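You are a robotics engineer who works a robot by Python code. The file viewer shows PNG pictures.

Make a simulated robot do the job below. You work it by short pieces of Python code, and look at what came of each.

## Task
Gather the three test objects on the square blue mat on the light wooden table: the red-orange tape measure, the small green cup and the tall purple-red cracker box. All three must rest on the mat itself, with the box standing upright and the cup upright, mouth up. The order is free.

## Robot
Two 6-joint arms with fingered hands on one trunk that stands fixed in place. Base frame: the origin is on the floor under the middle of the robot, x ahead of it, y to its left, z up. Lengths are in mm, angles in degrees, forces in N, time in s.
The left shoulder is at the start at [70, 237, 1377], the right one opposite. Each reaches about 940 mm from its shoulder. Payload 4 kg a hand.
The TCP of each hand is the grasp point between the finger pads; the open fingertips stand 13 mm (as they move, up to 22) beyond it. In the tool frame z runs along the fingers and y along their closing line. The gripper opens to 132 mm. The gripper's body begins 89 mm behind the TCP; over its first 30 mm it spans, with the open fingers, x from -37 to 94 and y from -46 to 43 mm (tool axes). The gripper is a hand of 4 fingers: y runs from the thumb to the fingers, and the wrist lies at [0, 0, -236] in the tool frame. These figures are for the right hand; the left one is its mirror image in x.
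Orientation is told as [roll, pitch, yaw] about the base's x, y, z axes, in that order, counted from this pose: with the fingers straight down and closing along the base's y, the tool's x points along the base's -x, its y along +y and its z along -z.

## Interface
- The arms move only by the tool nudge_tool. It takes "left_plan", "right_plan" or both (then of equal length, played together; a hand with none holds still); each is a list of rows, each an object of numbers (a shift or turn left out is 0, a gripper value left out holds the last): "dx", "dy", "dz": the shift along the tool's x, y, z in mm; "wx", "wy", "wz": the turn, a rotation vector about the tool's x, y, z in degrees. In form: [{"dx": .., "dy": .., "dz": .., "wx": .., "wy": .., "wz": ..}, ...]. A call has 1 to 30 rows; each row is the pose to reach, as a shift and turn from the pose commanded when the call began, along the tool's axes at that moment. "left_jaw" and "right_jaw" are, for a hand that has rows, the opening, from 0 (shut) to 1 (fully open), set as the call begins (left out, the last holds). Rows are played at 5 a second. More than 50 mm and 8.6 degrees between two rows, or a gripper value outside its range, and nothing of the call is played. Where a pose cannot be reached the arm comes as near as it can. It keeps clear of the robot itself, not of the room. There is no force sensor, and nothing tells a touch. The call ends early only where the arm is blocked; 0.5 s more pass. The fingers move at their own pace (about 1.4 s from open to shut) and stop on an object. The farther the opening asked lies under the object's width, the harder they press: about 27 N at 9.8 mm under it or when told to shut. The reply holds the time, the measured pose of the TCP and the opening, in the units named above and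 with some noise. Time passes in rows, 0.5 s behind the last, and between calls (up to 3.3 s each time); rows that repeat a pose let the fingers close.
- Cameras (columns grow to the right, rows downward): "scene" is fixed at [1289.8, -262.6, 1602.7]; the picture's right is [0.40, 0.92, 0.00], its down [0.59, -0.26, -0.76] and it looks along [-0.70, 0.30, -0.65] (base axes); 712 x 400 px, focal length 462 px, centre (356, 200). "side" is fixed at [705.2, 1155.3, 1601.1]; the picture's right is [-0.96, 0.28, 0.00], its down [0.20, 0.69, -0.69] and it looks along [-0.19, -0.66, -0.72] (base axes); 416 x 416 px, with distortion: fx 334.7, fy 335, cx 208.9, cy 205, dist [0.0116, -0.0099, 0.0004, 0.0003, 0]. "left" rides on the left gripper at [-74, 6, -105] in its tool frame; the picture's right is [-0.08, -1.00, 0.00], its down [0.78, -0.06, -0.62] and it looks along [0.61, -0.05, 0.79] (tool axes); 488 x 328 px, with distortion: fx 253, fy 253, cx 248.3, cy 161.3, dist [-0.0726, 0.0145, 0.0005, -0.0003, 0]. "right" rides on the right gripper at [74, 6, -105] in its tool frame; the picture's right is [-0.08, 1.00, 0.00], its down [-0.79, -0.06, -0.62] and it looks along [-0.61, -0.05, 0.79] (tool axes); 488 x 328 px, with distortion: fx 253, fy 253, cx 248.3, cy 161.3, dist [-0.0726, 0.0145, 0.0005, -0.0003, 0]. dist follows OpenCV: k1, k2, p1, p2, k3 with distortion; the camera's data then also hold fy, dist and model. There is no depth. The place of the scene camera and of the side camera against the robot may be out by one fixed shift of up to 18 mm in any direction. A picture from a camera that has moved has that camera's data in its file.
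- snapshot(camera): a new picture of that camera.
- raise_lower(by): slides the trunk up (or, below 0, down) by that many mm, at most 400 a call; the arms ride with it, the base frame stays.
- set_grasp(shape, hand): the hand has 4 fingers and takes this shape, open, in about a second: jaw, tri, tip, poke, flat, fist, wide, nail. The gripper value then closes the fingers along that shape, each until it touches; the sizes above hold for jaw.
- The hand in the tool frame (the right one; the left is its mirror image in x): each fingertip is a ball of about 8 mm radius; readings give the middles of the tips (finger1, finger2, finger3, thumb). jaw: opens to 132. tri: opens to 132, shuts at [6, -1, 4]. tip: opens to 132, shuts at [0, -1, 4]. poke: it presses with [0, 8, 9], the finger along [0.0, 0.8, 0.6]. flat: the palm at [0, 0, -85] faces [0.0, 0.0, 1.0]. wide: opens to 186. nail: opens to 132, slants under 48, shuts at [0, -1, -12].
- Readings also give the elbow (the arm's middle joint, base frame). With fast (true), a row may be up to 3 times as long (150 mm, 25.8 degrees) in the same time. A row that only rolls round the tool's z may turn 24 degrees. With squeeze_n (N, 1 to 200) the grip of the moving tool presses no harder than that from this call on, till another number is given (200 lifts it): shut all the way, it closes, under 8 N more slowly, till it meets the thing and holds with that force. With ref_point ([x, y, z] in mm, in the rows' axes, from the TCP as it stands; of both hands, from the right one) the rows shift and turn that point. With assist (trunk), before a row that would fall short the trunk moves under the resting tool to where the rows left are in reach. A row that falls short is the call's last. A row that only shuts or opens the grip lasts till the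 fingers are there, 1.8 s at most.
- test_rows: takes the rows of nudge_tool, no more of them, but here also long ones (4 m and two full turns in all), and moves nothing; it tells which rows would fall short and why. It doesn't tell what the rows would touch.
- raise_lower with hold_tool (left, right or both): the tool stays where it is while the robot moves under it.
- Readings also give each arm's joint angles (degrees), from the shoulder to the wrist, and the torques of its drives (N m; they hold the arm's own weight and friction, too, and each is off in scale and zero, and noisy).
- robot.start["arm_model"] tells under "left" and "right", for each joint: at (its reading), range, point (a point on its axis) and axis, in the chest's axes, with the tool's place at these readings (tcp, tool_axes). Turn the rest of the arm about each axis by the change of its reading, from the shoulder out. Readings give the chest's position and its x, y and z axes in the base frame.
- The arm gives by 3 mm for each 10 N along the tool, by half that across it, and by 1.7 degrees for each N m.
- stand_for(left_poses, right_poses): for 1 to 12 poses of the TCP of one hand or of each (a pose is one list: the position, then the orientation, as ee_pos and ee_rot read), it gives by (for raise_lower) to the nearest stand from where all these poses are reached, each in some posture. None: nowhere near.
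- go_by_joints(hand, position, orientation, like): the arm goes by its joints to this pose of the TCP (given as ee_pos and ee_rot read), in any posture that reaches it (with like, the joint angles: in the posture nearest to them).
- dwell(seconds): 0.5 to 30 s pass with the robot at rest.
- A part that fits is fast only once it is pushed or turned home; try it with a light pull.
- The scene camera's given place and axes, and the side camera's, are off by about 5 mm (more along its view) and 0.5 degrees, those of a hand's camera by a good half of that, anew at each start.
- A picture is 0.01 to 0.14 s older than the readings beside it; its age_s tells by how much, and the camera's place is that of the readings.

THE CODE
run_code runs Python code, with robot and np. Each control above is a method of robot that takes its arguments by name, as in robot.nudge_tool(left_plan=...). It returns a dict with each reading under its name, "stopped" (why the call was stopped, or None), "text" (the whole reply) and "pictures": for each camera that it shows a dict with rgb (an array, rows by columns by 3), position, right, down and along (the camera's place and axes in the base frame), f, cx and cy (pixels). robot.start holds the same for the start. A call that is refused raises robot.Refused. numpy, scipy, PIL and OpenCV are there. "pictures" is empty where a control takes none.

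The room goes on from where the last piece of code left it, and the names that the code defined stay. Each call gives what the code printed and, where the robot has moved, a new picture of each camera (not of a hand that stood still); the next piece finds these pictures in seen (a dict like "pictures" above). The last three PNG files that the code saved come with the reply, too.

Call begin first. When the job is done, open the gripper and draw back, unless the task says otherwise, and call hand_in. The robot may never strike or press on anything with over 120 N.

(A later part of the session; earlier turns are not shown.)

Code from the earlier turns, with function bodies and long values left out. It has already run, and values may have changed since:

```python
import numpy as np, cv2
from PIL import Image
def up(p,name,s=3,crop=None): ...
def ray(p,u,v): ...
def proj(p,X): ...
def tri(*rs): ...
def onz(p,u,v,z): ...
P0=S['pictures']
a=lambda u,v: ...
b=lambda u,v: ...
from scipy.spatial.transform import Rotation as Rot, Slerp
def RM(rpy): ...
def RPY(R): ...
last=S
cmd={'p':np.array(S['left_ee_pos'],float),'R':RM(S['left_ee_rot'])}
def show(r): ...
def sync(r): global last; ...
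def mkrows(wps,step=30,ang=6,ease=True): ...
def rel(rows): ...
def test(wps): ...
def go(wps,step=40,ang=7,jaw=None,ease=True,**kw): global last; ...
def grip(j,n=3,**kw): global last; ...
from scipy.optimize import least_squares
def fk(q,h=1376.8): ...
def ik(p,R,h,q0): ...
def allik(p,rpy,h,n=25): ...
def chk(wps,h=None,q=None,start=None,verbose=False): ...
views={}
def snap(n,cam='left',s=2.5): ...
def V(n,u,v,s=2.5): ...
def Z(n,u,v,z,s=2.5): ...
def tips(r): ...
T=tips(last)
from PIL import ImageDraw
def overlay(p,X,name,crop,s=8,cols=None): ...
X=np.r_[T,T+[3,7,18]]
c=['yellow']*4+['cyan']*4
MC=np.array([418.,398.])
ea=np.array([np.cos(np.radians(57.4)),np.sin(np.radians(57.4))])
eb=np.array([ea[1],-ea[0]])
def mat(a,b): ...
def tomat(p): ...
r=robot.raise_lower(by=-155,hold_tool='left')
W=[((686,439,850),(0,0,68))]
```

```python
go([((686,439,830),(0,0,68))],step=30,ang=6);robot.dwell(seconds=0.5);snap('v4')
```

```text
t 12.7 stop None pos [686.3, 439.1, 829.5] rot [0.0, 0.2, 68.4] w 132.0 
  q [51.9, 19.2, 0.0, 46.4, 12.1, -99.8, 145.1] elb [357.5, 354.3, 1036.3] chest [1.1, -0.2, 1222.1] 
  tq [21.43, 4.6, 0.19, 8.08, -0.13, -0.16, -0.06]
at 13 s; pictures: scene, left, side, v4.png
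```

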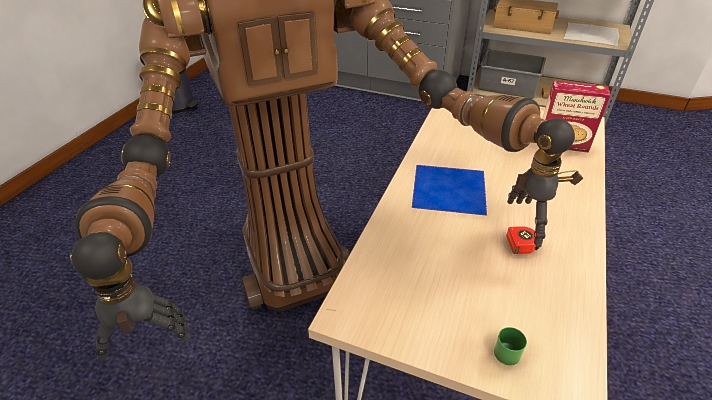

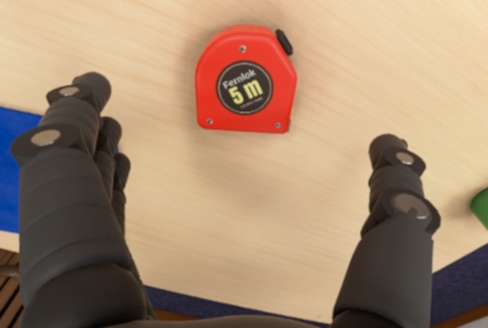

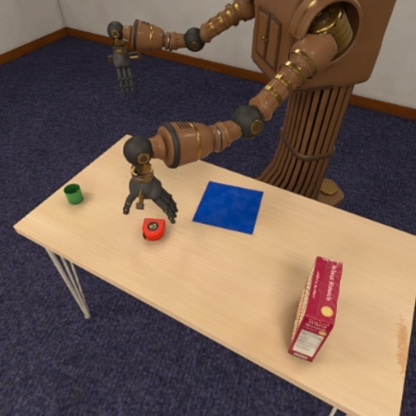

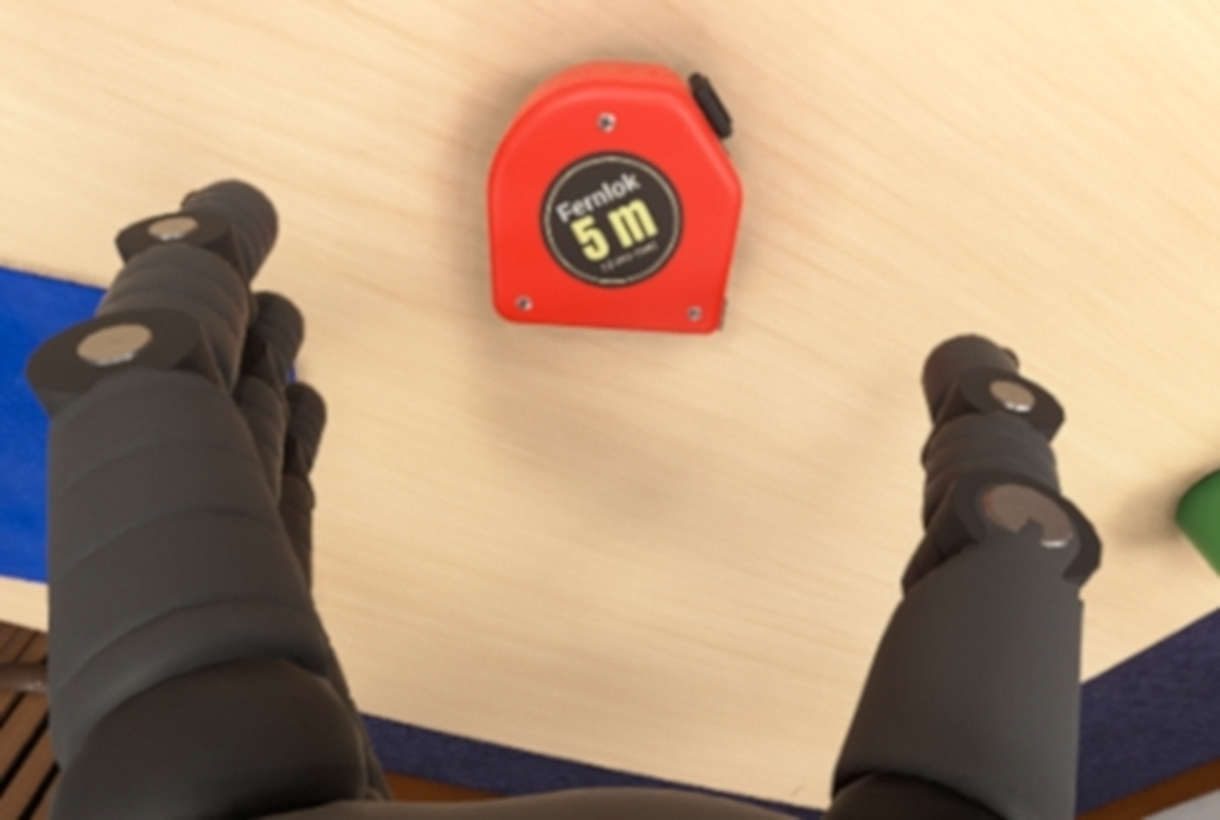

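```python
print('screw1',tri(V('v4',524,303),V('v2',582,428),V('v3',724,318),V('v1',559,47)))
print('screw2',tri(V('v4',695,314),V('v2',622,340),V('v3',797,243)))
print('screw3',tri(V('v4',606,122),V('v2',503,348),V('v3',676,206)))
def intool(X,r=None):
    r=r or last
    return ((np.array(X)-np.array(r['left_ee_pos']))@RM(r['left_ee_rot'])).round(1)
print(intool([Z('v4',*uv,771) for uv in [(494,310),(488,195),(742,195),(722,320),(610,329),(610,85),(725,135),(612,219)]]))
for j in (0.75,0.52,0.75):
    r=grip(j,4);print(r['left_fingertips'])
```

```text
screw1 (array([656.2, 431.1, 774. ]), [1.6, 0.9, 0.9, 1.2])
screw2 (array([702.3, 413.7, 774.3]), [1.4, 1.1, 0.8])
screw3 (array([694.4, 472.1, 775. ]), [1.5, 1.2, 0.5])
[[ 22.6  35.9  58.6]
 [-12.1  35.9  58.5]
 [-17.1 -30.6  58.4]
 [ 21.  -31.7  58.6]
 [ 26.7   1.4  58.6]
 [-41.2   5.6  58.4]
 [-31.8 -23.6  58.4]
 [ -7.7   3.   58.5]]
t 15.0 stop None pos [686.2, 439.0, 829.4] rot [-0.1, 0.3, 68.3] w 98.9 
  q [51.8, 19.2, 0.0, 46.5, 12.0, -99.8, 145.0] elb [355.8, 358.8, 1038.7] chest [1.1, -0.2, 1222.1] 
  tq [22.24, 4.63, -0.01, 7.47, 0.0, -0.15, -0.03]
[[-22.9, 58.0, 5.8], [0.1, 58.1, 6.3], [22.9, 58.2, 6.3], [-0.3, -59.0, 3.8]]
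t 17.0 stop None pos [686.2, 439.0, 829.3] rot [-0.1, 0.3, 68.3] w 67.6 
  q [51.8, 19.2, 0.0, 46.5, 12.0, -99.8, 145.0] elb [355.8, 358.8, 1038.7] chest [1.1, -0.2, 1222.1] 
  tq [22.22, 4.88, 0.09, 7.88, -0.12, -0.14, -0.06]
[[-23.0, 41.7, 5.0], [0.2, 42.1, 5.5], [23.1, 42.8, 4.9], [0.1, -43.1, 5.0]]
t 18.6 stop None pos [686.2, 439.0, 829.4] rot [-0.1, 0.3, 68.3] w 98.0 
  q [51.8, 19.2, 0.0, 46.5, 12.0, -99.8, 145.0] elb [355.8, 358.8, 1038.7] chest [1.1, -0.2, 1222.1] 
  tq [21.76, 5.07, -0.34, 7.78, -0.06, -0.14, -0.03]
[[-22.9, 58.3, 5.1], [-0.3, 58.4, 4.1], [23.7, 57.8, 5.2], [-0.3, -59.1, 4.2]]
at 19 s; pictures: scene, left, side
```

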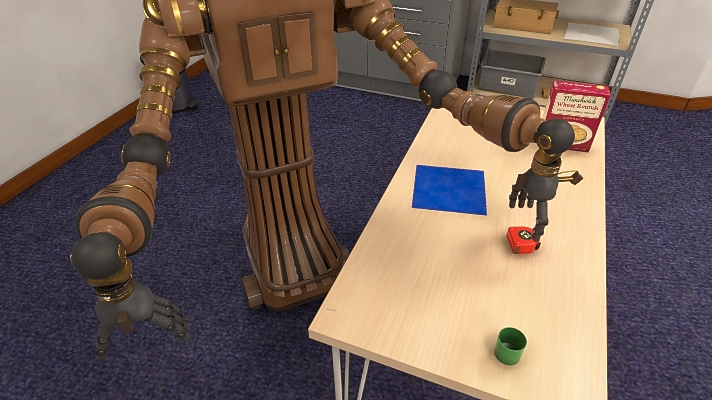

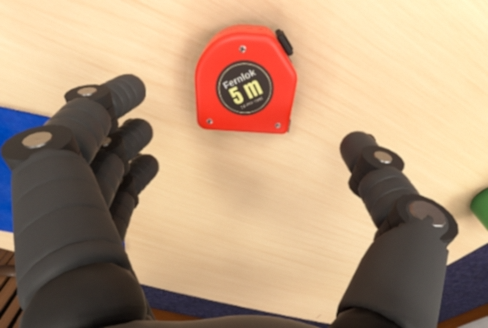

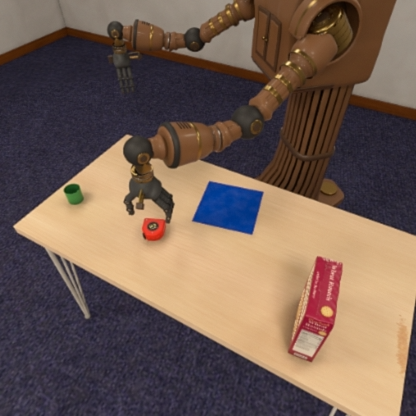

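```python
g=cmd['p']+cmd['R']@np.array([-3.5,2.5,0]);print(g)
go([((g[0],g[1],790),(0,0,68)),((g[0],g[1],761),(0,0,68))],step=15)
def zoom(cam,X,name,half=45,s=8):
    p=robot.snapshot(camera=cam)['pictures'][cam];views[name]=p
    u,v=proj(p,np.array(X,float)+[3,7,18])[0].astype(int)
    up(p,name+'.png',s,(u-half,v-half,u+half,v+half));print(name,'crop origin',u-half,v-half)
zoom('scene',cmd['p'],'a');zoom('side',cmd['p'],'b')
```

```text
[684.99316344 443.18165997 830.        ]
t 20.7 stop None pos [684.1, 441.4, 761.0] rot [-0.1, 0.3, 68.3] w 98.0 
  q [51.9, 18.3, 0.0, 34.9, 11.3, -88.4, 143.3] elb [357.7, 349.4, 1036.9] chest [1.0, -0.2, 1222.1] 
  tq [22.03, 4.48, 0.3, 7.71, -0.23, -0.01, 0.02]
a crop origin 475 190
b crop origin 107 184
at 21 s; pictures: scene, left, side, a.png, b.png
```

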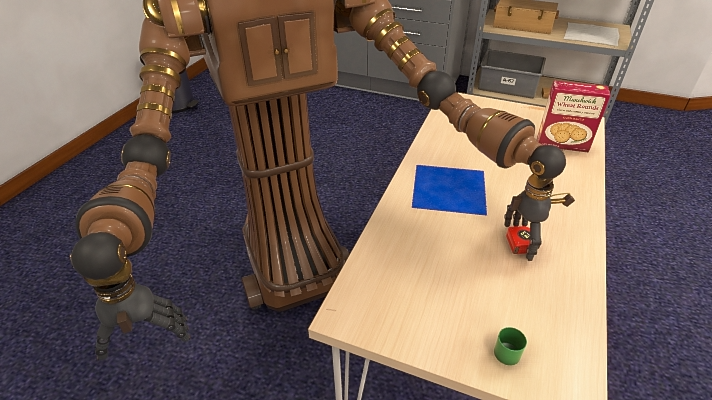

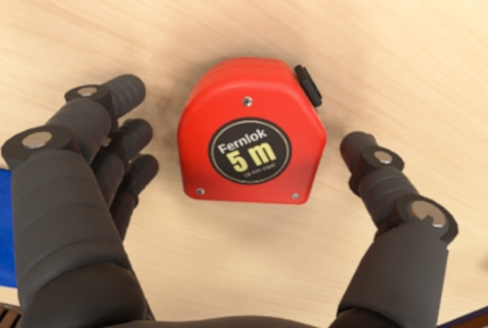

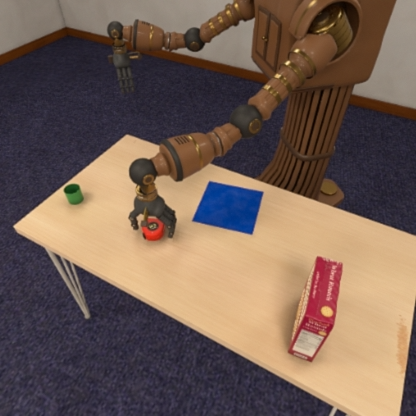

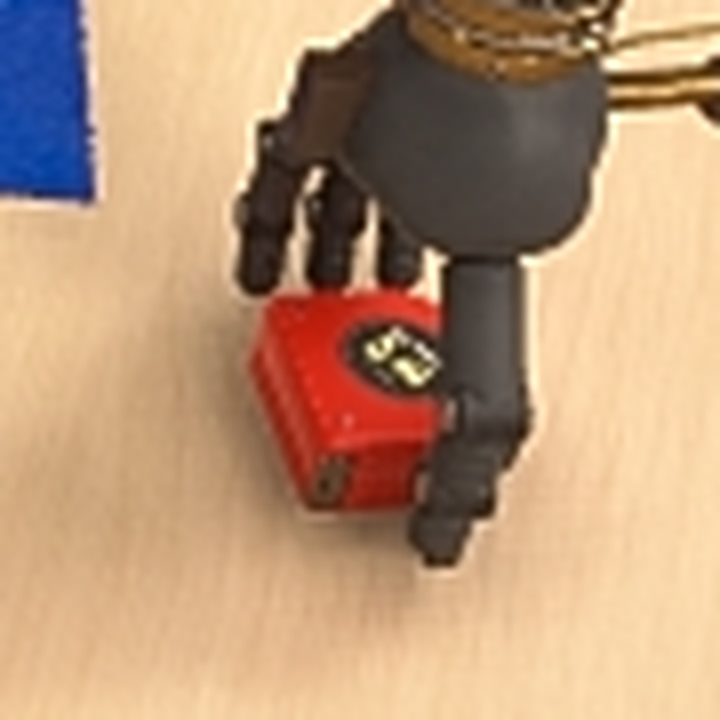

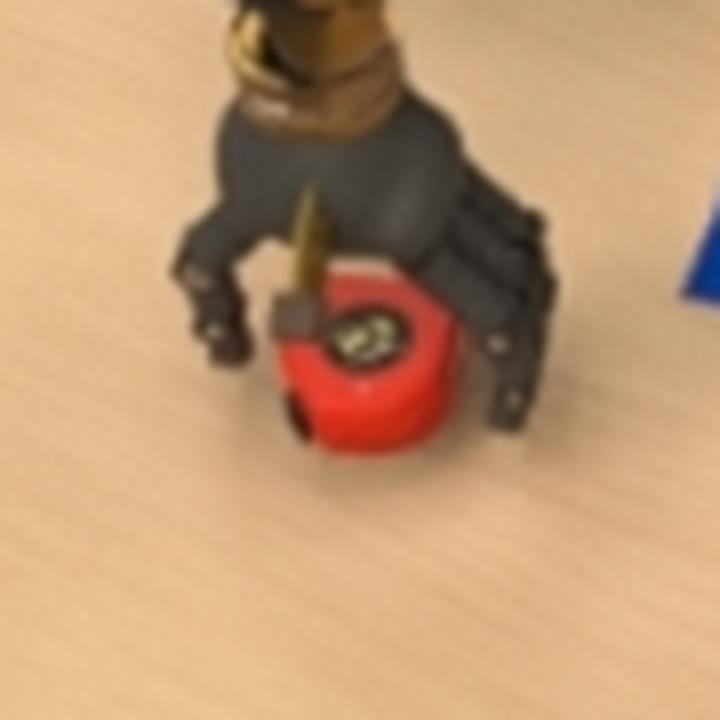

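```python
r=grip(0.0,5,squeeze_n=20);print(r['left_fingertips']);zt=r['left_ee_pos'][2];snap('t0',s=1.5)
p=cmd['p'].copy()
r=go([((p[0],p[1],815),(0,0,68))],step=15);print(r['left_fingertips']);snap('t1',s=1.5)
```

```text
t 24.1 stop None pos [684.2, 441.8, 761.5] rot [-0.1, 0.3, 68.3] w 61.1 
  q [51.8, 18.3, 0.0, 35.2, 11.3, -88.6, 143.4] elb [357.0, 350.1, 1037.7] chest [1.4, -0.0, 1222.1] 
  tq [22.8, 5.5, 0.31, 8.21, 0.03, -0.17, 0.04]
[[-22.8, 33.6, 4.8], [-0.5, 36.6, 4.8], [23.1, 35.8, 5.1], [0.5, -43.9, 2.5]]
t 25.6 stop None pos [686.7, 443.1, 814.0] rot [-0.1, 0.2, 68.3] w 61.1 
  q [51.8, 19.3, 0.0, 44.1, 12.0, -97.4, 144.5] elb [355.6, 356.5, 1038.9] chest [1.3, -0.1, 1222.1] 
  tq [23.52, 4.86, 0.13, 7.86, -0.15, -0.05, -0.04]
[[-22.8, 33.6, 4.8], [-0.5, 36.6, 4.8], [23.1, 35.8, 5.1], [0.5, -43.9, 2.5]]
at 26 s; pictures: scene, left, side, t0.png, t1.png
```

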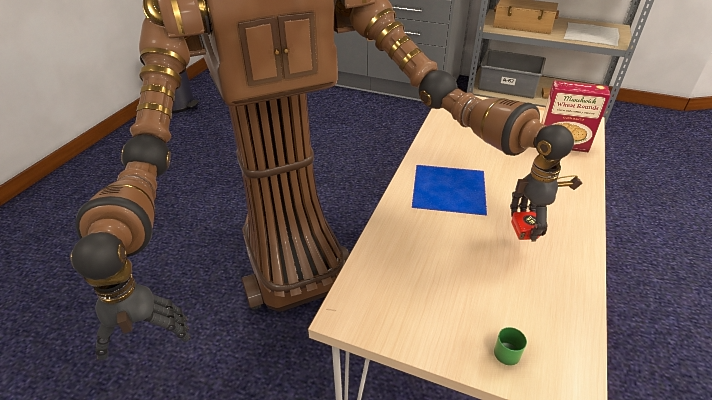

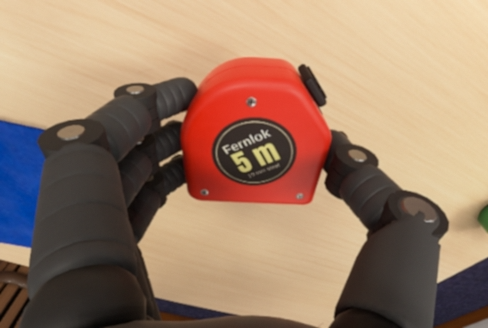

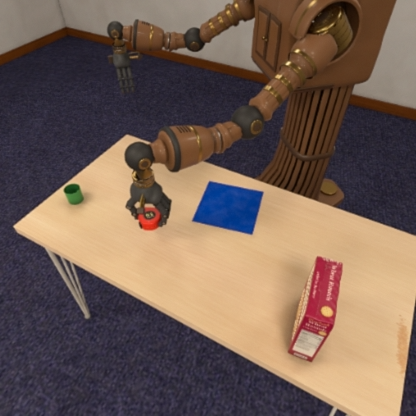

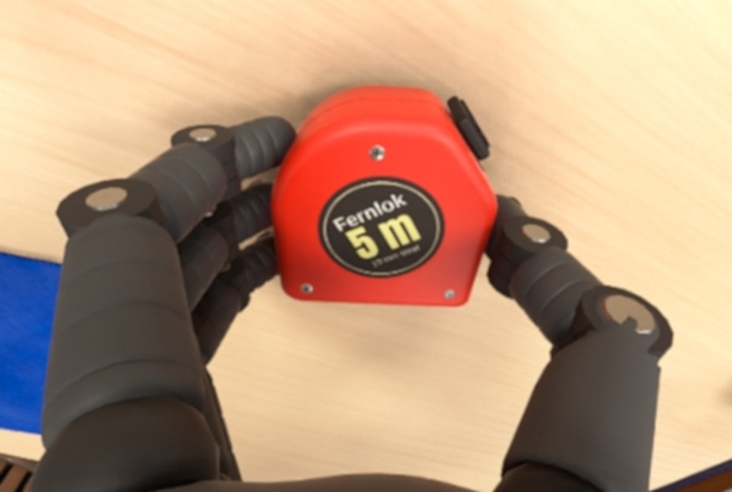

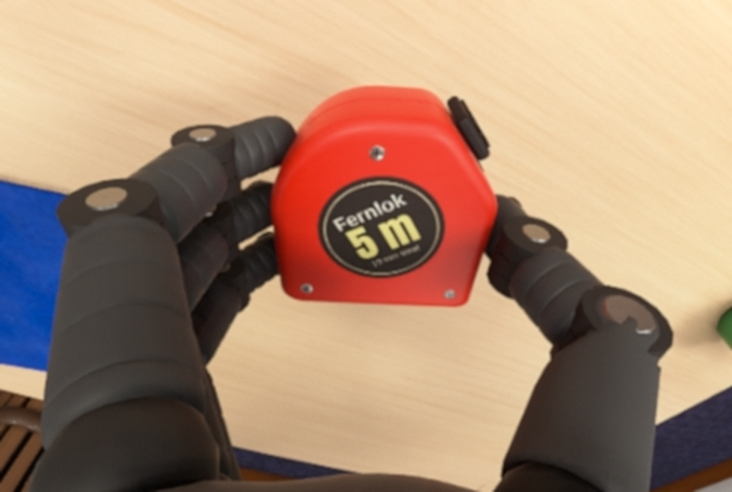

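```python
r=robot.raise_lower(by=100);sync(r);show(r)
t=mat(43,43)
W=[((t[0],t[1],810),(0,0,57.4))];chk(W)
go(W,step=30);robot.dwell(seconds=0.5);snap('t2',s=2)
```

```text
t 27.4 stop None pos [686.0, 442.5, 912.8] rot [0.0, 0.3, 68.3] w 16.7 
  q [51.9, 19.3, 0.0, 43.8, 12.0, -97.2, 144.4] elb [356.3, 354.5, 1135.3] chest [1.7, -0.6, 1321.5] 
  tq [21.53, 5.67, 0.21, 7.96, 0.06, -0.27, 0.03]
((np.float64(477.39259682660247), np.float64(411.05830931601224), 810), (0, 0, 57.4)) q [   6.   29.    0.   94.   29. -100.  149.] margin 11 err 0.0 dq 10 elbowz 1013 [ 136.  408. 1013.]
t 30.5 stop None pos [477.8, 412.2, 810.8] rot [0.2, -0.1, 57.3] w 0.1 
  q [6.5, 28.7, 0.0, 94.3, 28.7, -100.4, 149.4] elb [139.1, 410.9, 1014.0] chest [1.4, -0.6, 1321.5] 
  tq [10.66, 9.3, 0.16, 7.27, -0.17, -0.09, -0.02]
at 31 s; pictures: scene, right, left, side, t2.png
```

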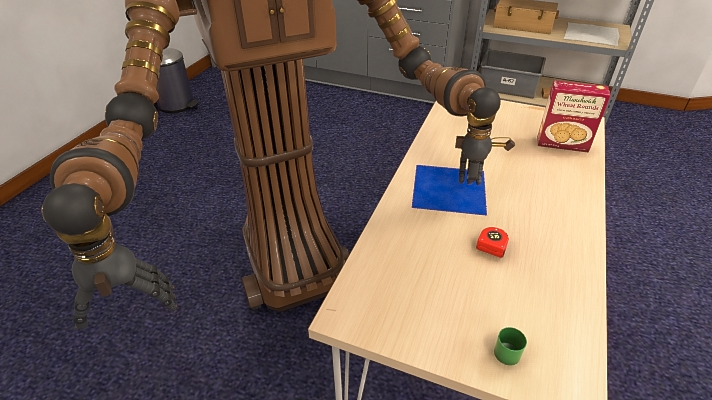

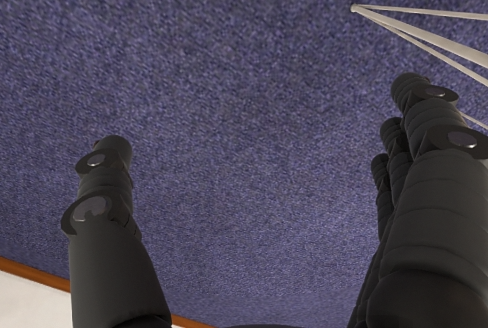

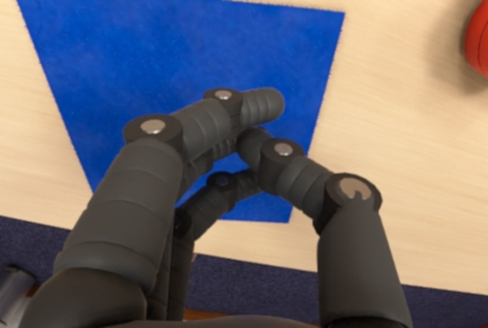

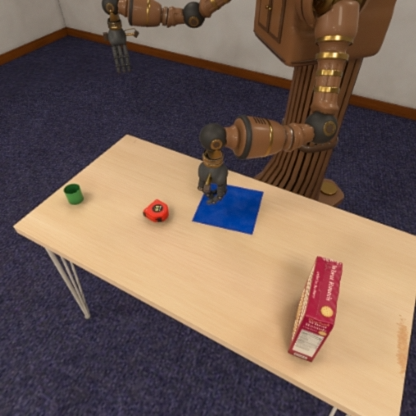

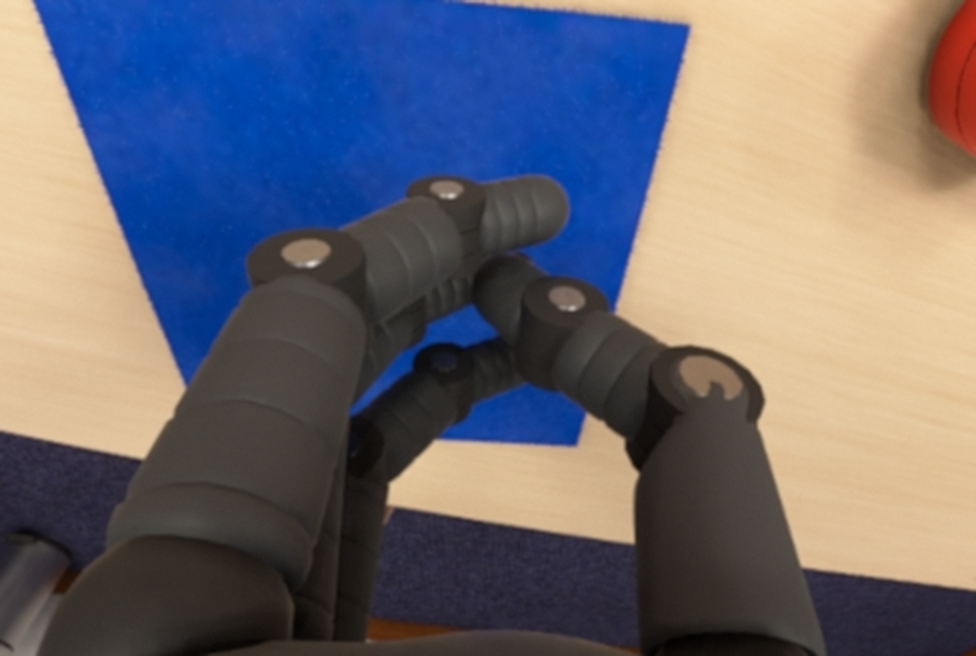

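```python
print(onz(seen['scene'],494,236,790)-[3,7,18],onz(seen['side'],158,208,790)-[3,7,18])
go([((500,405,880),(0,-10,45))],jaw=1.0)
r=robot.raise_lower(by=-50);sync(r)
W=[((630,385,850),(0,-10,45))];chk(W)
go(W);robot.dwell(seconds=0.5);snap('v5')
```

```text
[669.5 371.7 772. ] [652.1 367.8 772. ]
t 32.4 stop None pos [502.2, 403.5, 882.7] rot [0.0, -10.3, 45.0] w 131.4 
  q [8.4, 27.6, 0.0, 105.6, 21.1, -105.6, 140.1] elb [146.2, 401.5, 1014.1] chest [-0.5, -0.2, 1321.9] 
  tq [11.45, 7.67, 0.53, 6.31, -0.2, 0.02, 0.06]
((630, 385, 850), (0, -10, 45)) q [  30.   15.    0.   80.    7. -103.  130.] margin 9 err 0.0 dq 6 elbowz 962 [271. 332. 990.]
t 35.2 stop None pos [633.1, 384.1, 848.0] rot [0.1, -9.9, 45.1] w 131.4 
  q [30.9, 15.1, 0.0, 79.1, 6.9, -102.9, 130.1] elb [272.2, 330.9, 991.8] chest [0.5, 1.0, 1272.3] 
  tq [17.22, 5.35, 0.29, 7.73, -0.13, 0.13, 0.0]
at 36 s; pictures: scene, right, left, side, v5.png
```

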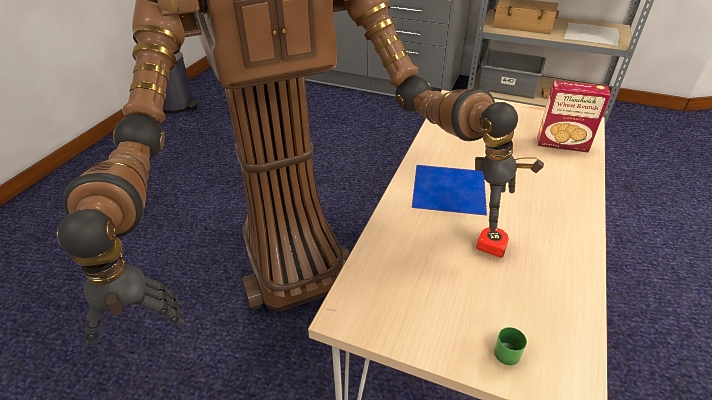

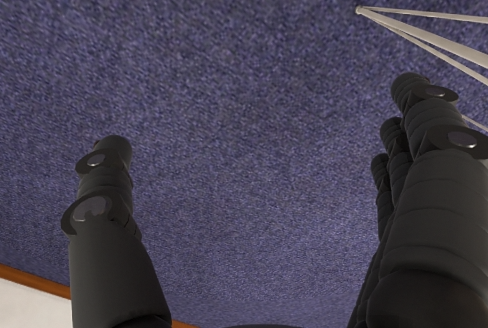

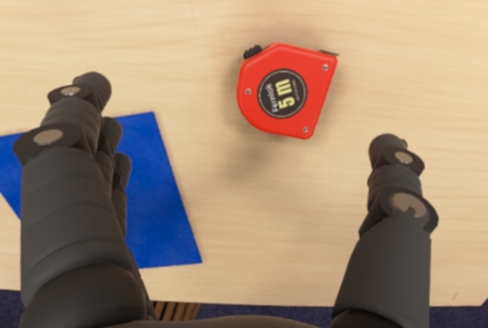

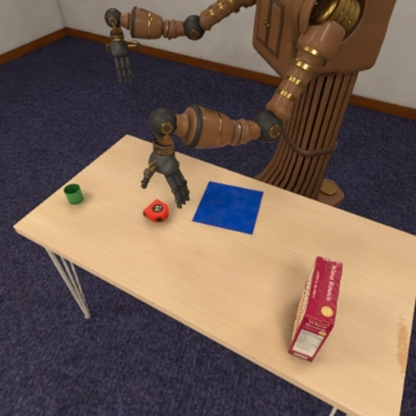

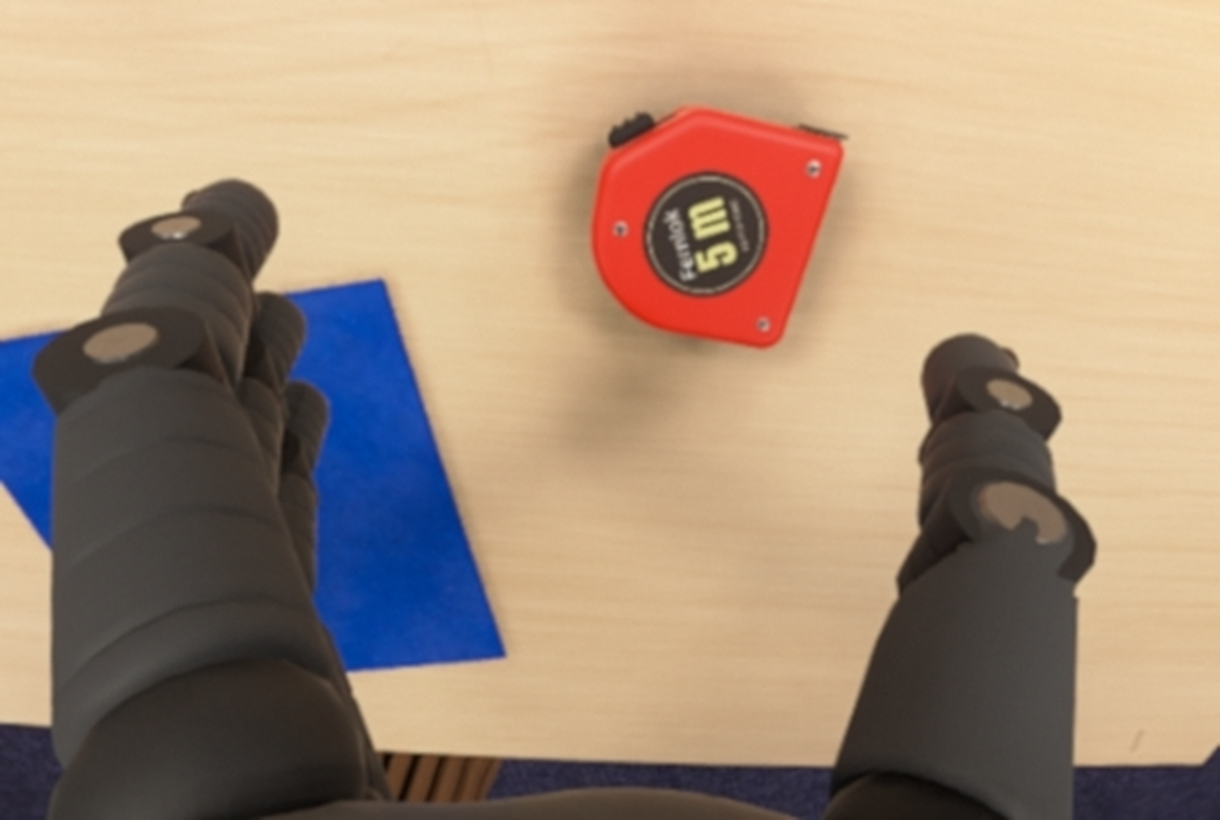

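```python
s1,s2,s3=[Z('v5',*uv,774.5) for uv in [(764,325),(814,168),(620,229)]]
print(s1,s2,s3,np.linalg.norm(s2-s1))
tt=(s2-s1)[:2];tt/=np.linalg.norm(tt);nn=np.array([-tt[1],tt[0]]);print(np.degrees(np.arctan2(tt[1],tt[0])))
O=np.array([Z('v5',*uv,770) for uv in [(770,348),(781,338),(843,152),(836,139),(692,106),(606,155),(597,190),(593,230),(600,275),(625,312),(660,331),(708,234)]])
print(np.c_[(O[:,:2]-O[-1,:2])@tt,(O[:,:2]-O[-1,:2])@nn].round(1),O[-1])
print(Z('v5',384,279,740),Z('v5',505,657,740))
```

```text
[655.4 339.4 774.5] [694.5 370.1 774.5] [640.  393.  774.5] 49.712171547821214
38.137806484334746
[[-32.9 -30.5]
 [-28.6 -33.1]
 [ 31.8 -33.1]
 [ 34.7 -29.8]
 [ 34.5  13.7]
 [ 16.6  35.2]
 [  6.2  35.9]
 [ -5.8  35. ]
 [-19.4  30.2]
 [-30.   20. ]
 [-34.2   7.3]
 [  0.    0. ]] [659.  373.5 770. ]
[557.7 430.1 740. ] [447.3 259.2 740. ]
at 36 s; pictures: none, as the robot has not moved
```

```python
g=np.array([659,373.5])+4*tt+1.4*nn;print(g)
t=mat(45,45)
W=[((645,380,850),(0,0,-45)),((g[0],g[1],830),(0,0,-141.9))]
chk(W+[((g[0],g[1],758),(0,0,-141.9)),((g[0],g[1],780),(0,0,-141.9)),((t[0],t[1],780),(0,0,-122.6)),((t[0],t[1],758),(0,0,-122.6)),((t[0],t[1],850),(0,0,-122.6))])
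go(W,ang=8.4,jaw=0.8);robot.dwell(seconds=0.5);snap('v6')
```

```text
[661.28153381 377.07135877]
((645, 380, 850), (0, 0, -45)) q [  39.   16.    0.   66.   13. -106.   38.] margin 9 err 0.0 dq 5 elbowz 991 [ 311.  334. 1024.]
((np.float64(661.2815338068846), np.float64(377.0713587733582), 830), (0, 0, -141.9)) q [  42.   14.    0.   58.   11. -101.  -60.] margin 10 err 0.0 dq 5 elbowz 1024 [ 324.  326. 1034.]
((np.float64(661.2815338068846), np.float64(377.0713587733582), 758), (0, 0, -141.9)) q [ 42.  13.   0.  46.  10. -89. -61.] margin 18 err 0.0 dq 5 elbowz 1032 [ 326.  318. 1033.]
((np.float64(661.2815338068846), np.float64(377.0713587733582), 780), (0, 0, -141.9)) q [ 41.  14.   0.  50.  10. -93. -60.] margin 22 err 0.0 dq 4 elbowz 1032 [ 323.  321. 1032.]
((np.float64(480.1550431906305), np.float64(411.6656725400128), 780), (0, 0, -122.6)) q [   7.   30.    0.   96.   30. -103.  -30.] margin 12 err 0.0 dq 9 elbowz 965 [141. 414. 968.]
((np.float64(480.1550431906305), np.float64(411.6656725400128), 758), (0, 0, -122.6)) q [   7.   28.    0.   93.   29. -100.  -31.] margin 15 err 0.0 dq 3 elbowz 963 [139. 406. 963.]
((np.float64(480.1550431906305), np.float64(411.6656725400128), 850), (0, 0, -122.6)) q [  10.   34.    0.  103.   37. -111.  -25.] margin 4 err 0.0 dq 3 elbowz 968 [153. 439. 987.]
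t 43.3 stop None pos [663.6, 375.7, 829.1] rot [-0.2, -0.2, -141.9] w 103.7 
  q [42.2, 14.1, 0.0, 57.3, 10.4, -100.5, -59.6] elb [329.1, 324.0, 1035.7] chest [0.4, 0.5, 1270.8] 
  tq [20.24, 4.21, 0.36, 8.09, 0.05, -0.16, -0.06]
at 44 s; pictures: scene, left, side, v6.png
```

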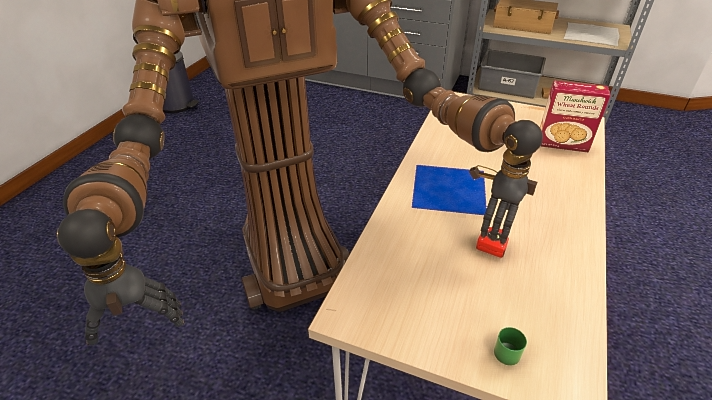

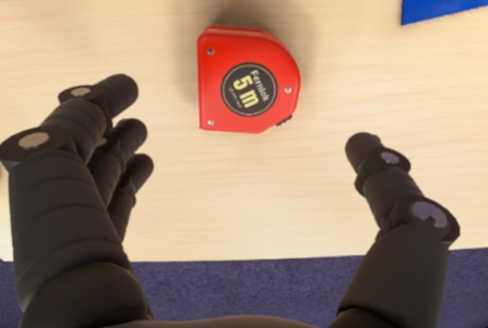

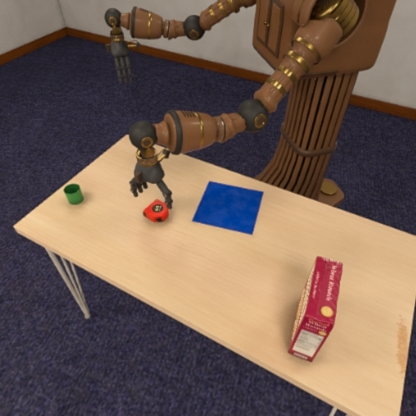

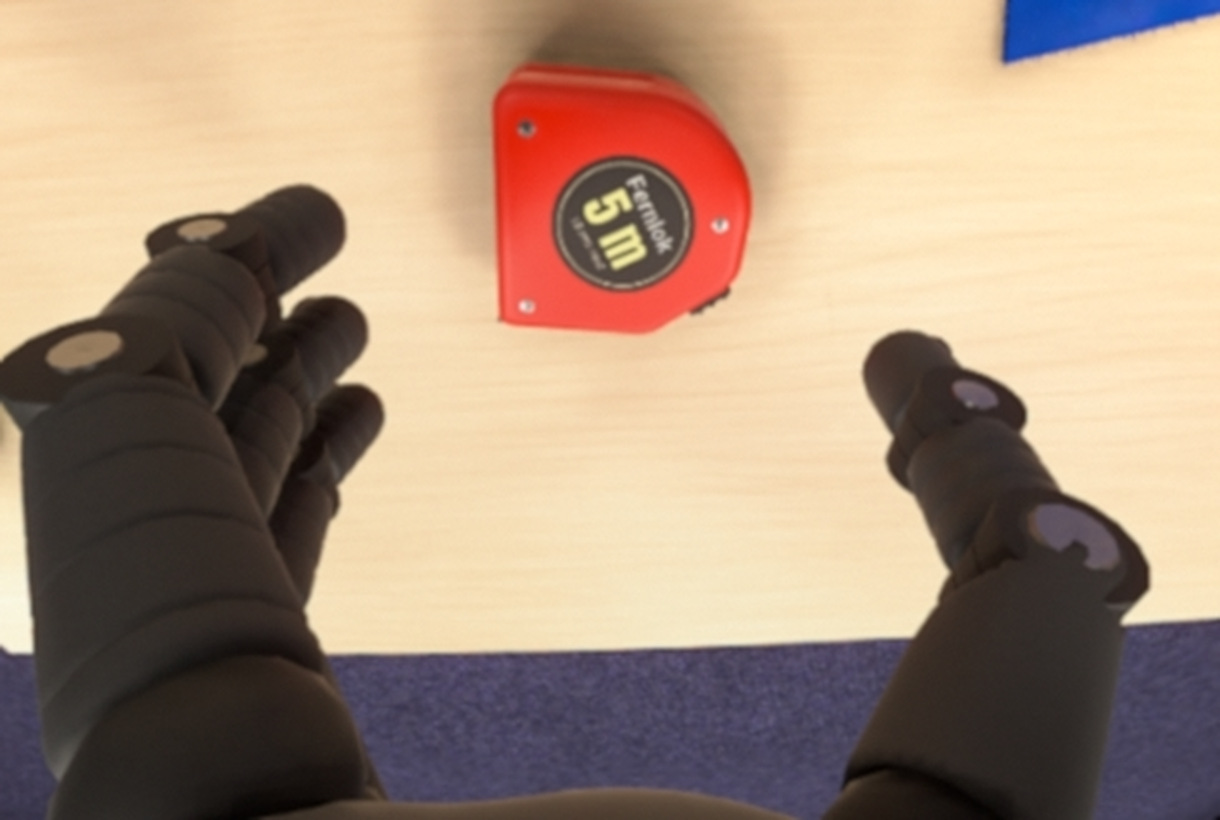

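```python
for A,B in [((764,325),(526,128)),((814,168),(527,306)),((620,229),(720,225)),((708,234),(624,223))]: print(tri(V('v5',*A),V('v6',*B)))
O=[Z('v6',*uv,771) for uv in [(493,105),(501,315),(750,195),(746,240),(738,272),(600,88),(640,333),(624,223)]]
print(intool(O));print(Z('v6',1004,63,740),tri(V('v6',1004,63),V('v5',384,279),V('v1',557,261),V('v2',577,568),V('v3',636,509)))
```

```text
(array([654.6, 335.5, 765.4]), [0.3, 0.3])
(array([695.7, 367.4, 764.6]), [0.3, 0.3])
(array([638.7, 391.4, 765.1]), [0.0, 0.0])
(array([658. , 371.8, 762. ]), [0.9, 0.9])
[[-38.1  33.2  58.1]
 [ 20.1  33.1  57.9]
 [-20.8 -32.8  58.3]
 [ -8.4 -34.2  58.2]
 [  1.3 -33.8  58.2]
 [-43.7   7.7  58.2]
 [ 23.3  -8.1  58. ]
 [-10.6  -0.6  58.1]]
[555.  424.5 740. ] (array([556.5, 429.3, 734.3]), [3.6, 1.6, 2.9, 0.2, 1.4])
at 44 s; pictures: none, as the robot has not moved
```

```python
views['v0']=P0['left']
obs=[]
def ob(n,view,u,v,s=2.5): obs.append((n,view,u/s-.5,v/s-.5))
ob('m1','v1',633,690);obs.append(('m1','v0',271,94))
ob('m2','v1',369,536);ob('m2','v2',402,792)
for v,uv in [('v1',(557,261)),('v2',(577,568)),('v3',(636,509)),('v5',(384,279)),('v6',(1004,63))]: ob('m3',v,*uv)
ob('m3','t2',690,24,2);ob('m4','t2',577,446,2)
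for v,uv in [('v1',(837,468)),('v2',(827,726)),('v5',(505,657))]: ob('m4',v,*uv)
for n,L in [('s1',[('v1',559,47),('v2',582,428),('v3',724,318),('v4',524,303)]),('s2',[('v2',622,340),('v3',797,243),('v4',695,314)]),('s3',[('v2',503,348),('v3',676,206),('v4',606,122)]),
 ('r1',[('v5',764,325),('v6',526,128)]),('r2',[('v5',814,168),('v6',527,306)]),('r3',[('v5',620,229),('v6',720,225)])]:
    for v,u,w in L: ob(n,v,u,w)
def corr(p,c):
    A=np.stack([p['right'],p['down'],p['along']],1);q=dict(p)
    q['position']=p['position']+A@c[:3];B=A@Rot.from_rotvec(np.radians(c[3:])).as_matrix()
    q['right'],q['down'],q['along']=B.T;return q
def BA():
    names=sorted({o[0] for o in obs});vs=sorted({o[1] for o in obs})
    X0=np.array([tri(*[ray(views[o[1]],o[2],o[3]) for o in obs if o[0]==n])[0] for n in names])
    def f(x):
        c=x[:6];X=x[6:6+3*len(names)].reshape(-1,3);E=x[6+3*len(names):].reshape(-1,6)
        cams={v:corr(views[v],c+E[i]) for i,v in enumerate(vs)}
        r=[(proj(cams[o[1]],X[names.index(o[0])])[0]-o[2:])/0.5 for o in obs]
        zm=[X[i,2] for i,n in enumerate(names) if n[0]=='m'];zs=[X[i,2] for i,n in enumerate(names) if n[0] in 'sr']
        return np.r_[np.ravel(r),c/[3,3,3,.35,.35,.35],(E/[.5,.5,.5,.12,.12,.12]).ravel(),(zm-np.mean(zm))/.3,(zs-np.mean(zs))/.3]
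    s=least_squares(f,np.r_[np.zeros(6),X0.ravel(),np.zeros(6*len(vs))])
    C=np.linalg.inv(s.jac.T@s.jac);sg=np.sqrt(np.diag(C))
    print('cost',2*s.cost,len(obs),'c',s.x[:6].round(2),sg[:6].round(2))
    X=s.x[6:6+3*len(names)].reshape(-1,3)
    for i,n in enumerate(names): print(n,X[i].round(1),sg[6+3*i:9+3*i].round(1))
    return s.x[:6],dict(zip(names,X))
HC,PT=BA()
```

```text
cost 14.115977570366626 30 c [-0.02  2.81  0.29 -0.07  0.15  0.1 ] [0.72 1.16 1.21 0.18 0.17 0.15]
m1 [272.7 365.7 739.5] [1.4 1.1 1.6]
m2 [382.3 538.3 739.5] [1.3 1.1 1.6]
m3 [556.  428.1 739.4] [0.5 0.5 1.6]
m4 [445.  255.4 739.5] [0.9 1.1 1.6]
r1 [654.1 337.2 774.7] [0.5 0.5 1.6]
r2 [693.2 367.6 774.6] [0.6 0.5 1.6]
r3 [638.8 390.6 774.7] [0.5 0.5 1.6]
s1 [653.8 429.3 774.6] [0.5 0.5 1.6]
s2 [700.2 411.3 774.7] [0.6 0.6 1.6]
s3 [692.3 469.9 774.7] [0.6 0.5 1.6]
at 44 s; pictures: none, as the robot has not moved
```

```python
def V(n,u,v,s=2.5): return ray(corr(views[n],HC),u/s-.5,v/s-.5)
def Z(n,u,v,z,s=2.5): return onz(corr(views[n],HC),u/s-.5,v/s-.5,z)
MC=np.mean([PT[k][:2] for k in ('m1','m2','m3','m4')],0);print(MC,tomat([PT[k] for k in ('m1','m2','m3','m4')]))
g=np.array([659.2,374.])
go([((g[0],g[1],790),(0,0,-142)),((g[0],g[1],757.5),(0,0,-142))],step=15)
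snap('t0',s=1.5)
r=grip(0.42,6,squeeze_n=200);print(r['left_fingertips']);zt=r['left_ee_pos'][2];snap('t1',s=1.5)
r=go([((g[0],g[1],774),(0,0,-142))],step=6);print(r['left_fingertips'])
r=robot.dwell(seconds=3);print(r['left_gripper_width'],r['left_fingertips']);snap('t2',s=1.5)
```

```text
[413.99561174 396.88101258] [[-102.4 -102.2]
 [ 102.1 -102.9]
 [ 102.8  102.8]
 [-102.5  102.3]]
t 45.9 stop None pos [660.3, 372.1, 758.1] rot [-0.2, -0.2, -141.8] w 103.7 
  q [41.5, 12.8, 0.0, 46.9, 9.4, -89.4, -60.5] elb [322.4, 317.0, 1029.1] chest [0.4, 0.5, 1270.8] 
  tq [20.18, 3.8, 0.2, 7.79, -0.05, -0.12, -0.05]
t 48.5 stop None pos [659.7, 373.3, 757.4] rot [-0.1, -0.2, -141.8] w 63.7 
  q [41.3, 12.9, 0.0, 47.1, 9.6, -89.4, -60.6] elb [324.0, 316.8, 1028.4] chest [0.3, 0.6, 1270.8] 
  tq [20.32, 4.51, 0.05, 7.58, -0.16, -0.29, 0.05]
[[-23.1, 36.0, 4.6], [0.2, 36.0, 4.5], [22.9, 36.0, 5.0], [0.6, -46.4, 5.0]]
t 49.7 stop None pos [660.1, 374.4, 773.9] rot [-0.2, -0.2, -141.8] w 63.3 
  q [41.1, 13.1, 0.0, 50.1, 9.7, -92.2, -60.2] elb [322.5, 317.8, 1030.9] chest [0.5, 0.7, 1270.8] 
  tq [21.77, 4.56, -0.29, 8.01, -0.1, -0.2, 0.02]
[[-23.1, 36.0, 4.6], [0.2, 36.0, 4.5], [22.9, 36.0, 5.0], [0.6, -46.4, 5.0]]
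63.3 [[-23.1, 36.0, 4.6], [0.2, 36.0, 4.5], [22.9, 36.0, 5.0], [0.6, -46.4, 5.0]]
at 53 s; pictures: scene, left, side, t0.png, t1.png, t2.png
```

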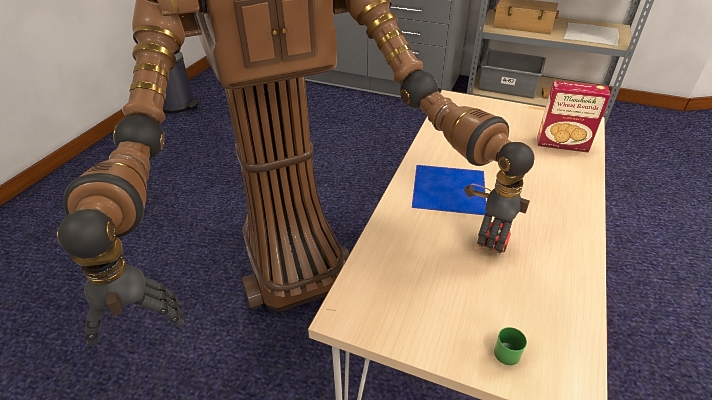

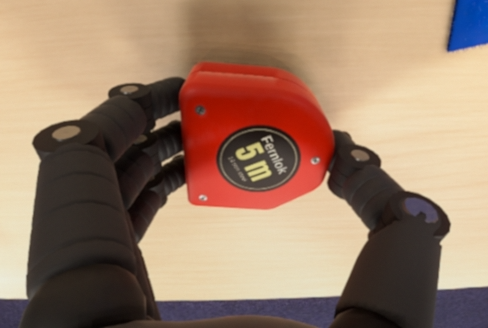

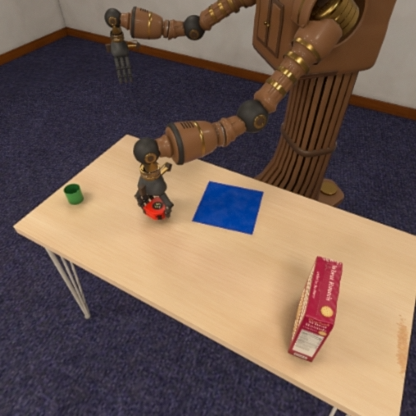

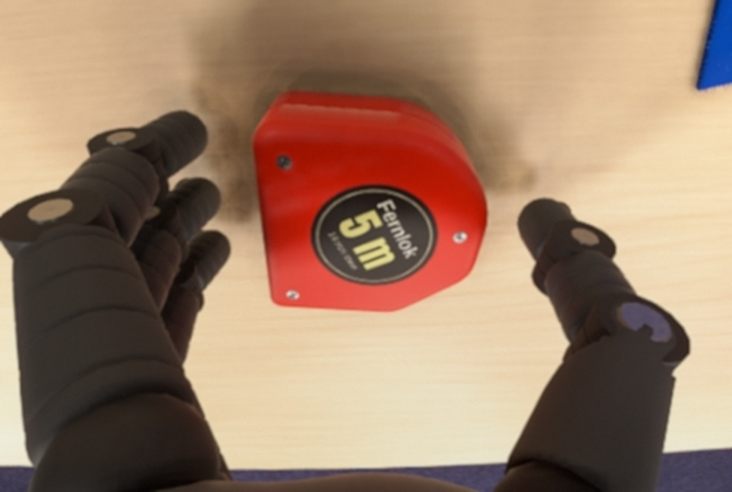

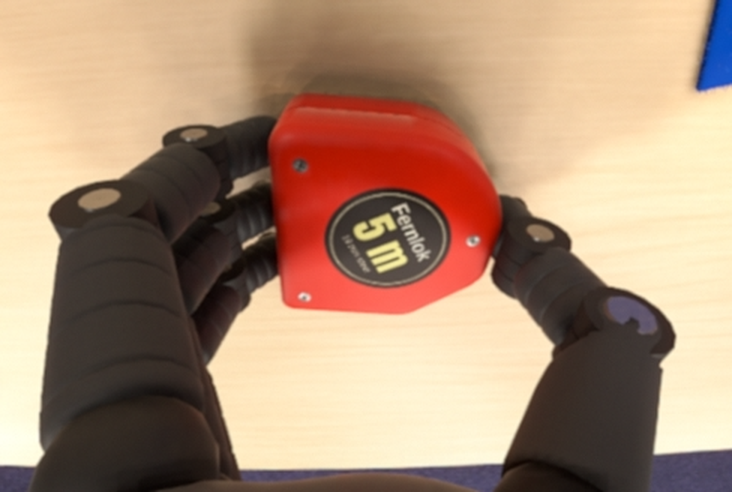

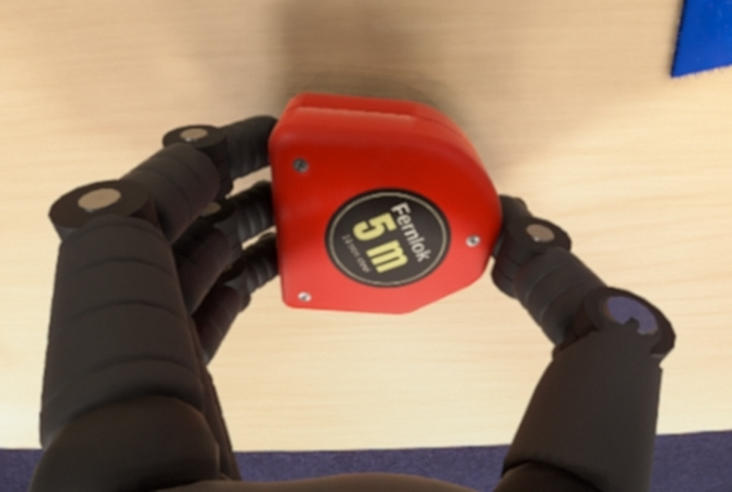

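```python
t=mat(49,51);print(t)
r=go([((t[0],t[1],776),(0,0,-122.6))],step=15,ang=3);print(r['left_fingertips']);snap('t3',s=2)
```

```text
[483.36045245 410.68387   ]
t 56.7 stop None pos [484.7, 408.6, 775.9] rot [-0.2, -0.1, -122.6] w 63.2 
  q [8.0, 28.8, 0.0, 95.2, 29.3, -102.8, -30.1] elb [143.5, 408.7, 963.8] chest [0.5, 0.7, 1270.8] 
  tq [11.52, 9.79, 0.04, 7.28, 0.1, -0.04, -0.05]
[[-23.1, 36.0, 4.6], [0.2, 36.0, 4.5], [22.9, 36.0, 5.0], [0.6, -46.4, 5.0]]
at 57 s; pictures: scene, left, side, t3.png
```

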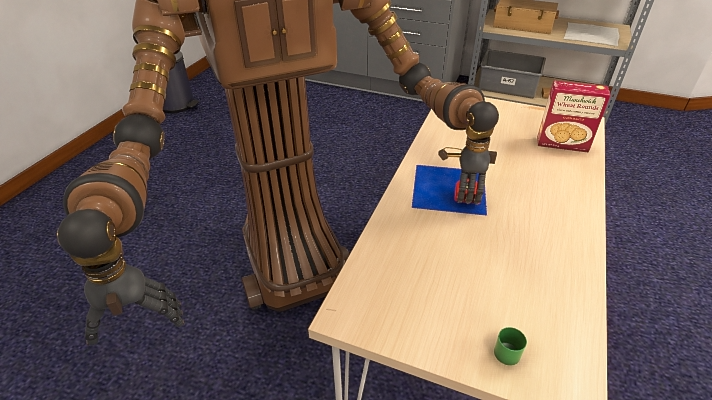

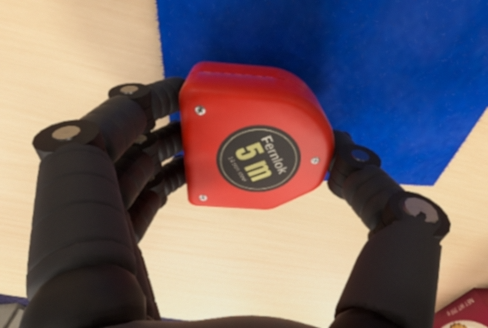

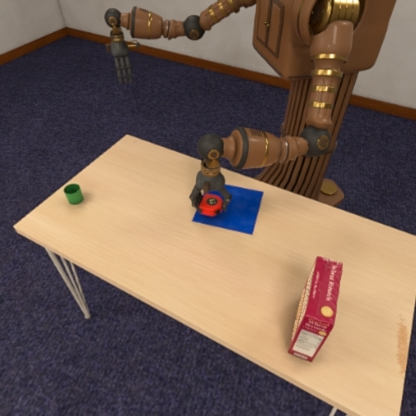

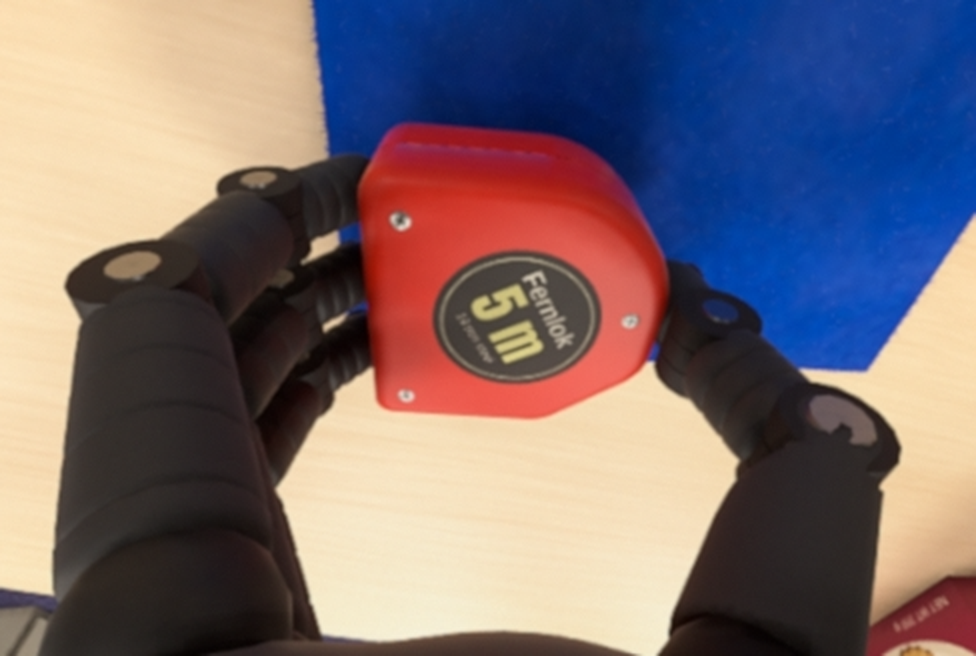

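```python
t=mat(49,49)
go([((t[0],t[1],758.5),(0,0,-122.6))],step=5)
grip(0.72,4)
go([((t[0],t[1],840),(0,0,-122.6))],step=20);robot.dwell(seconds=0.5);snap('v7')
```

```text
t 58.0 stop None pos [482.7, 411.5, 760.1] rot [-0.1, -0.1, -122.7] w 63.2 
  q [7.6, 28.1, 0.0, 93.1, 28.4, -100.4, -31.3] elb [141.2, 404.7, 965.5] chest [-0.3, -1.1, 1272.3] 
  tq [10.74, 8.29, 0.11, 6.15, -0.11, 0.28, -0.08]
t 60.2 stop None pos [483.3, 411.6, 759.2] rot [-0.1, -0.1, -122.6] w 93.4 
  q [7.6, 28.0, 0.0, 92.9, 28.3, -100.3, -31.3] elb [146.1, 407.9, 962.0] chest [-0.0, -1.0, 1272.2] 
  tq [11.38, 9.6, -0.08, 6.73, -0.04, -0.1, -0.05]
t 62.2 stop None pos [483.2, 410.6, 840.0] rot [-0.1, -0.1, -122.6] w 93.5 
  q [10.3, 33.1, 0.0, 101.8, 35.1, -110.3, -25.9] elb [154.3, 432.9, 980.9] chest [0.1, -1.0, 1272.2] 
  tq [11.15, 9.54, -0.02, 6.15, -0.17, -0.07, -0.07]
at 63 s; pictures: scene, left, side, v7.png
```

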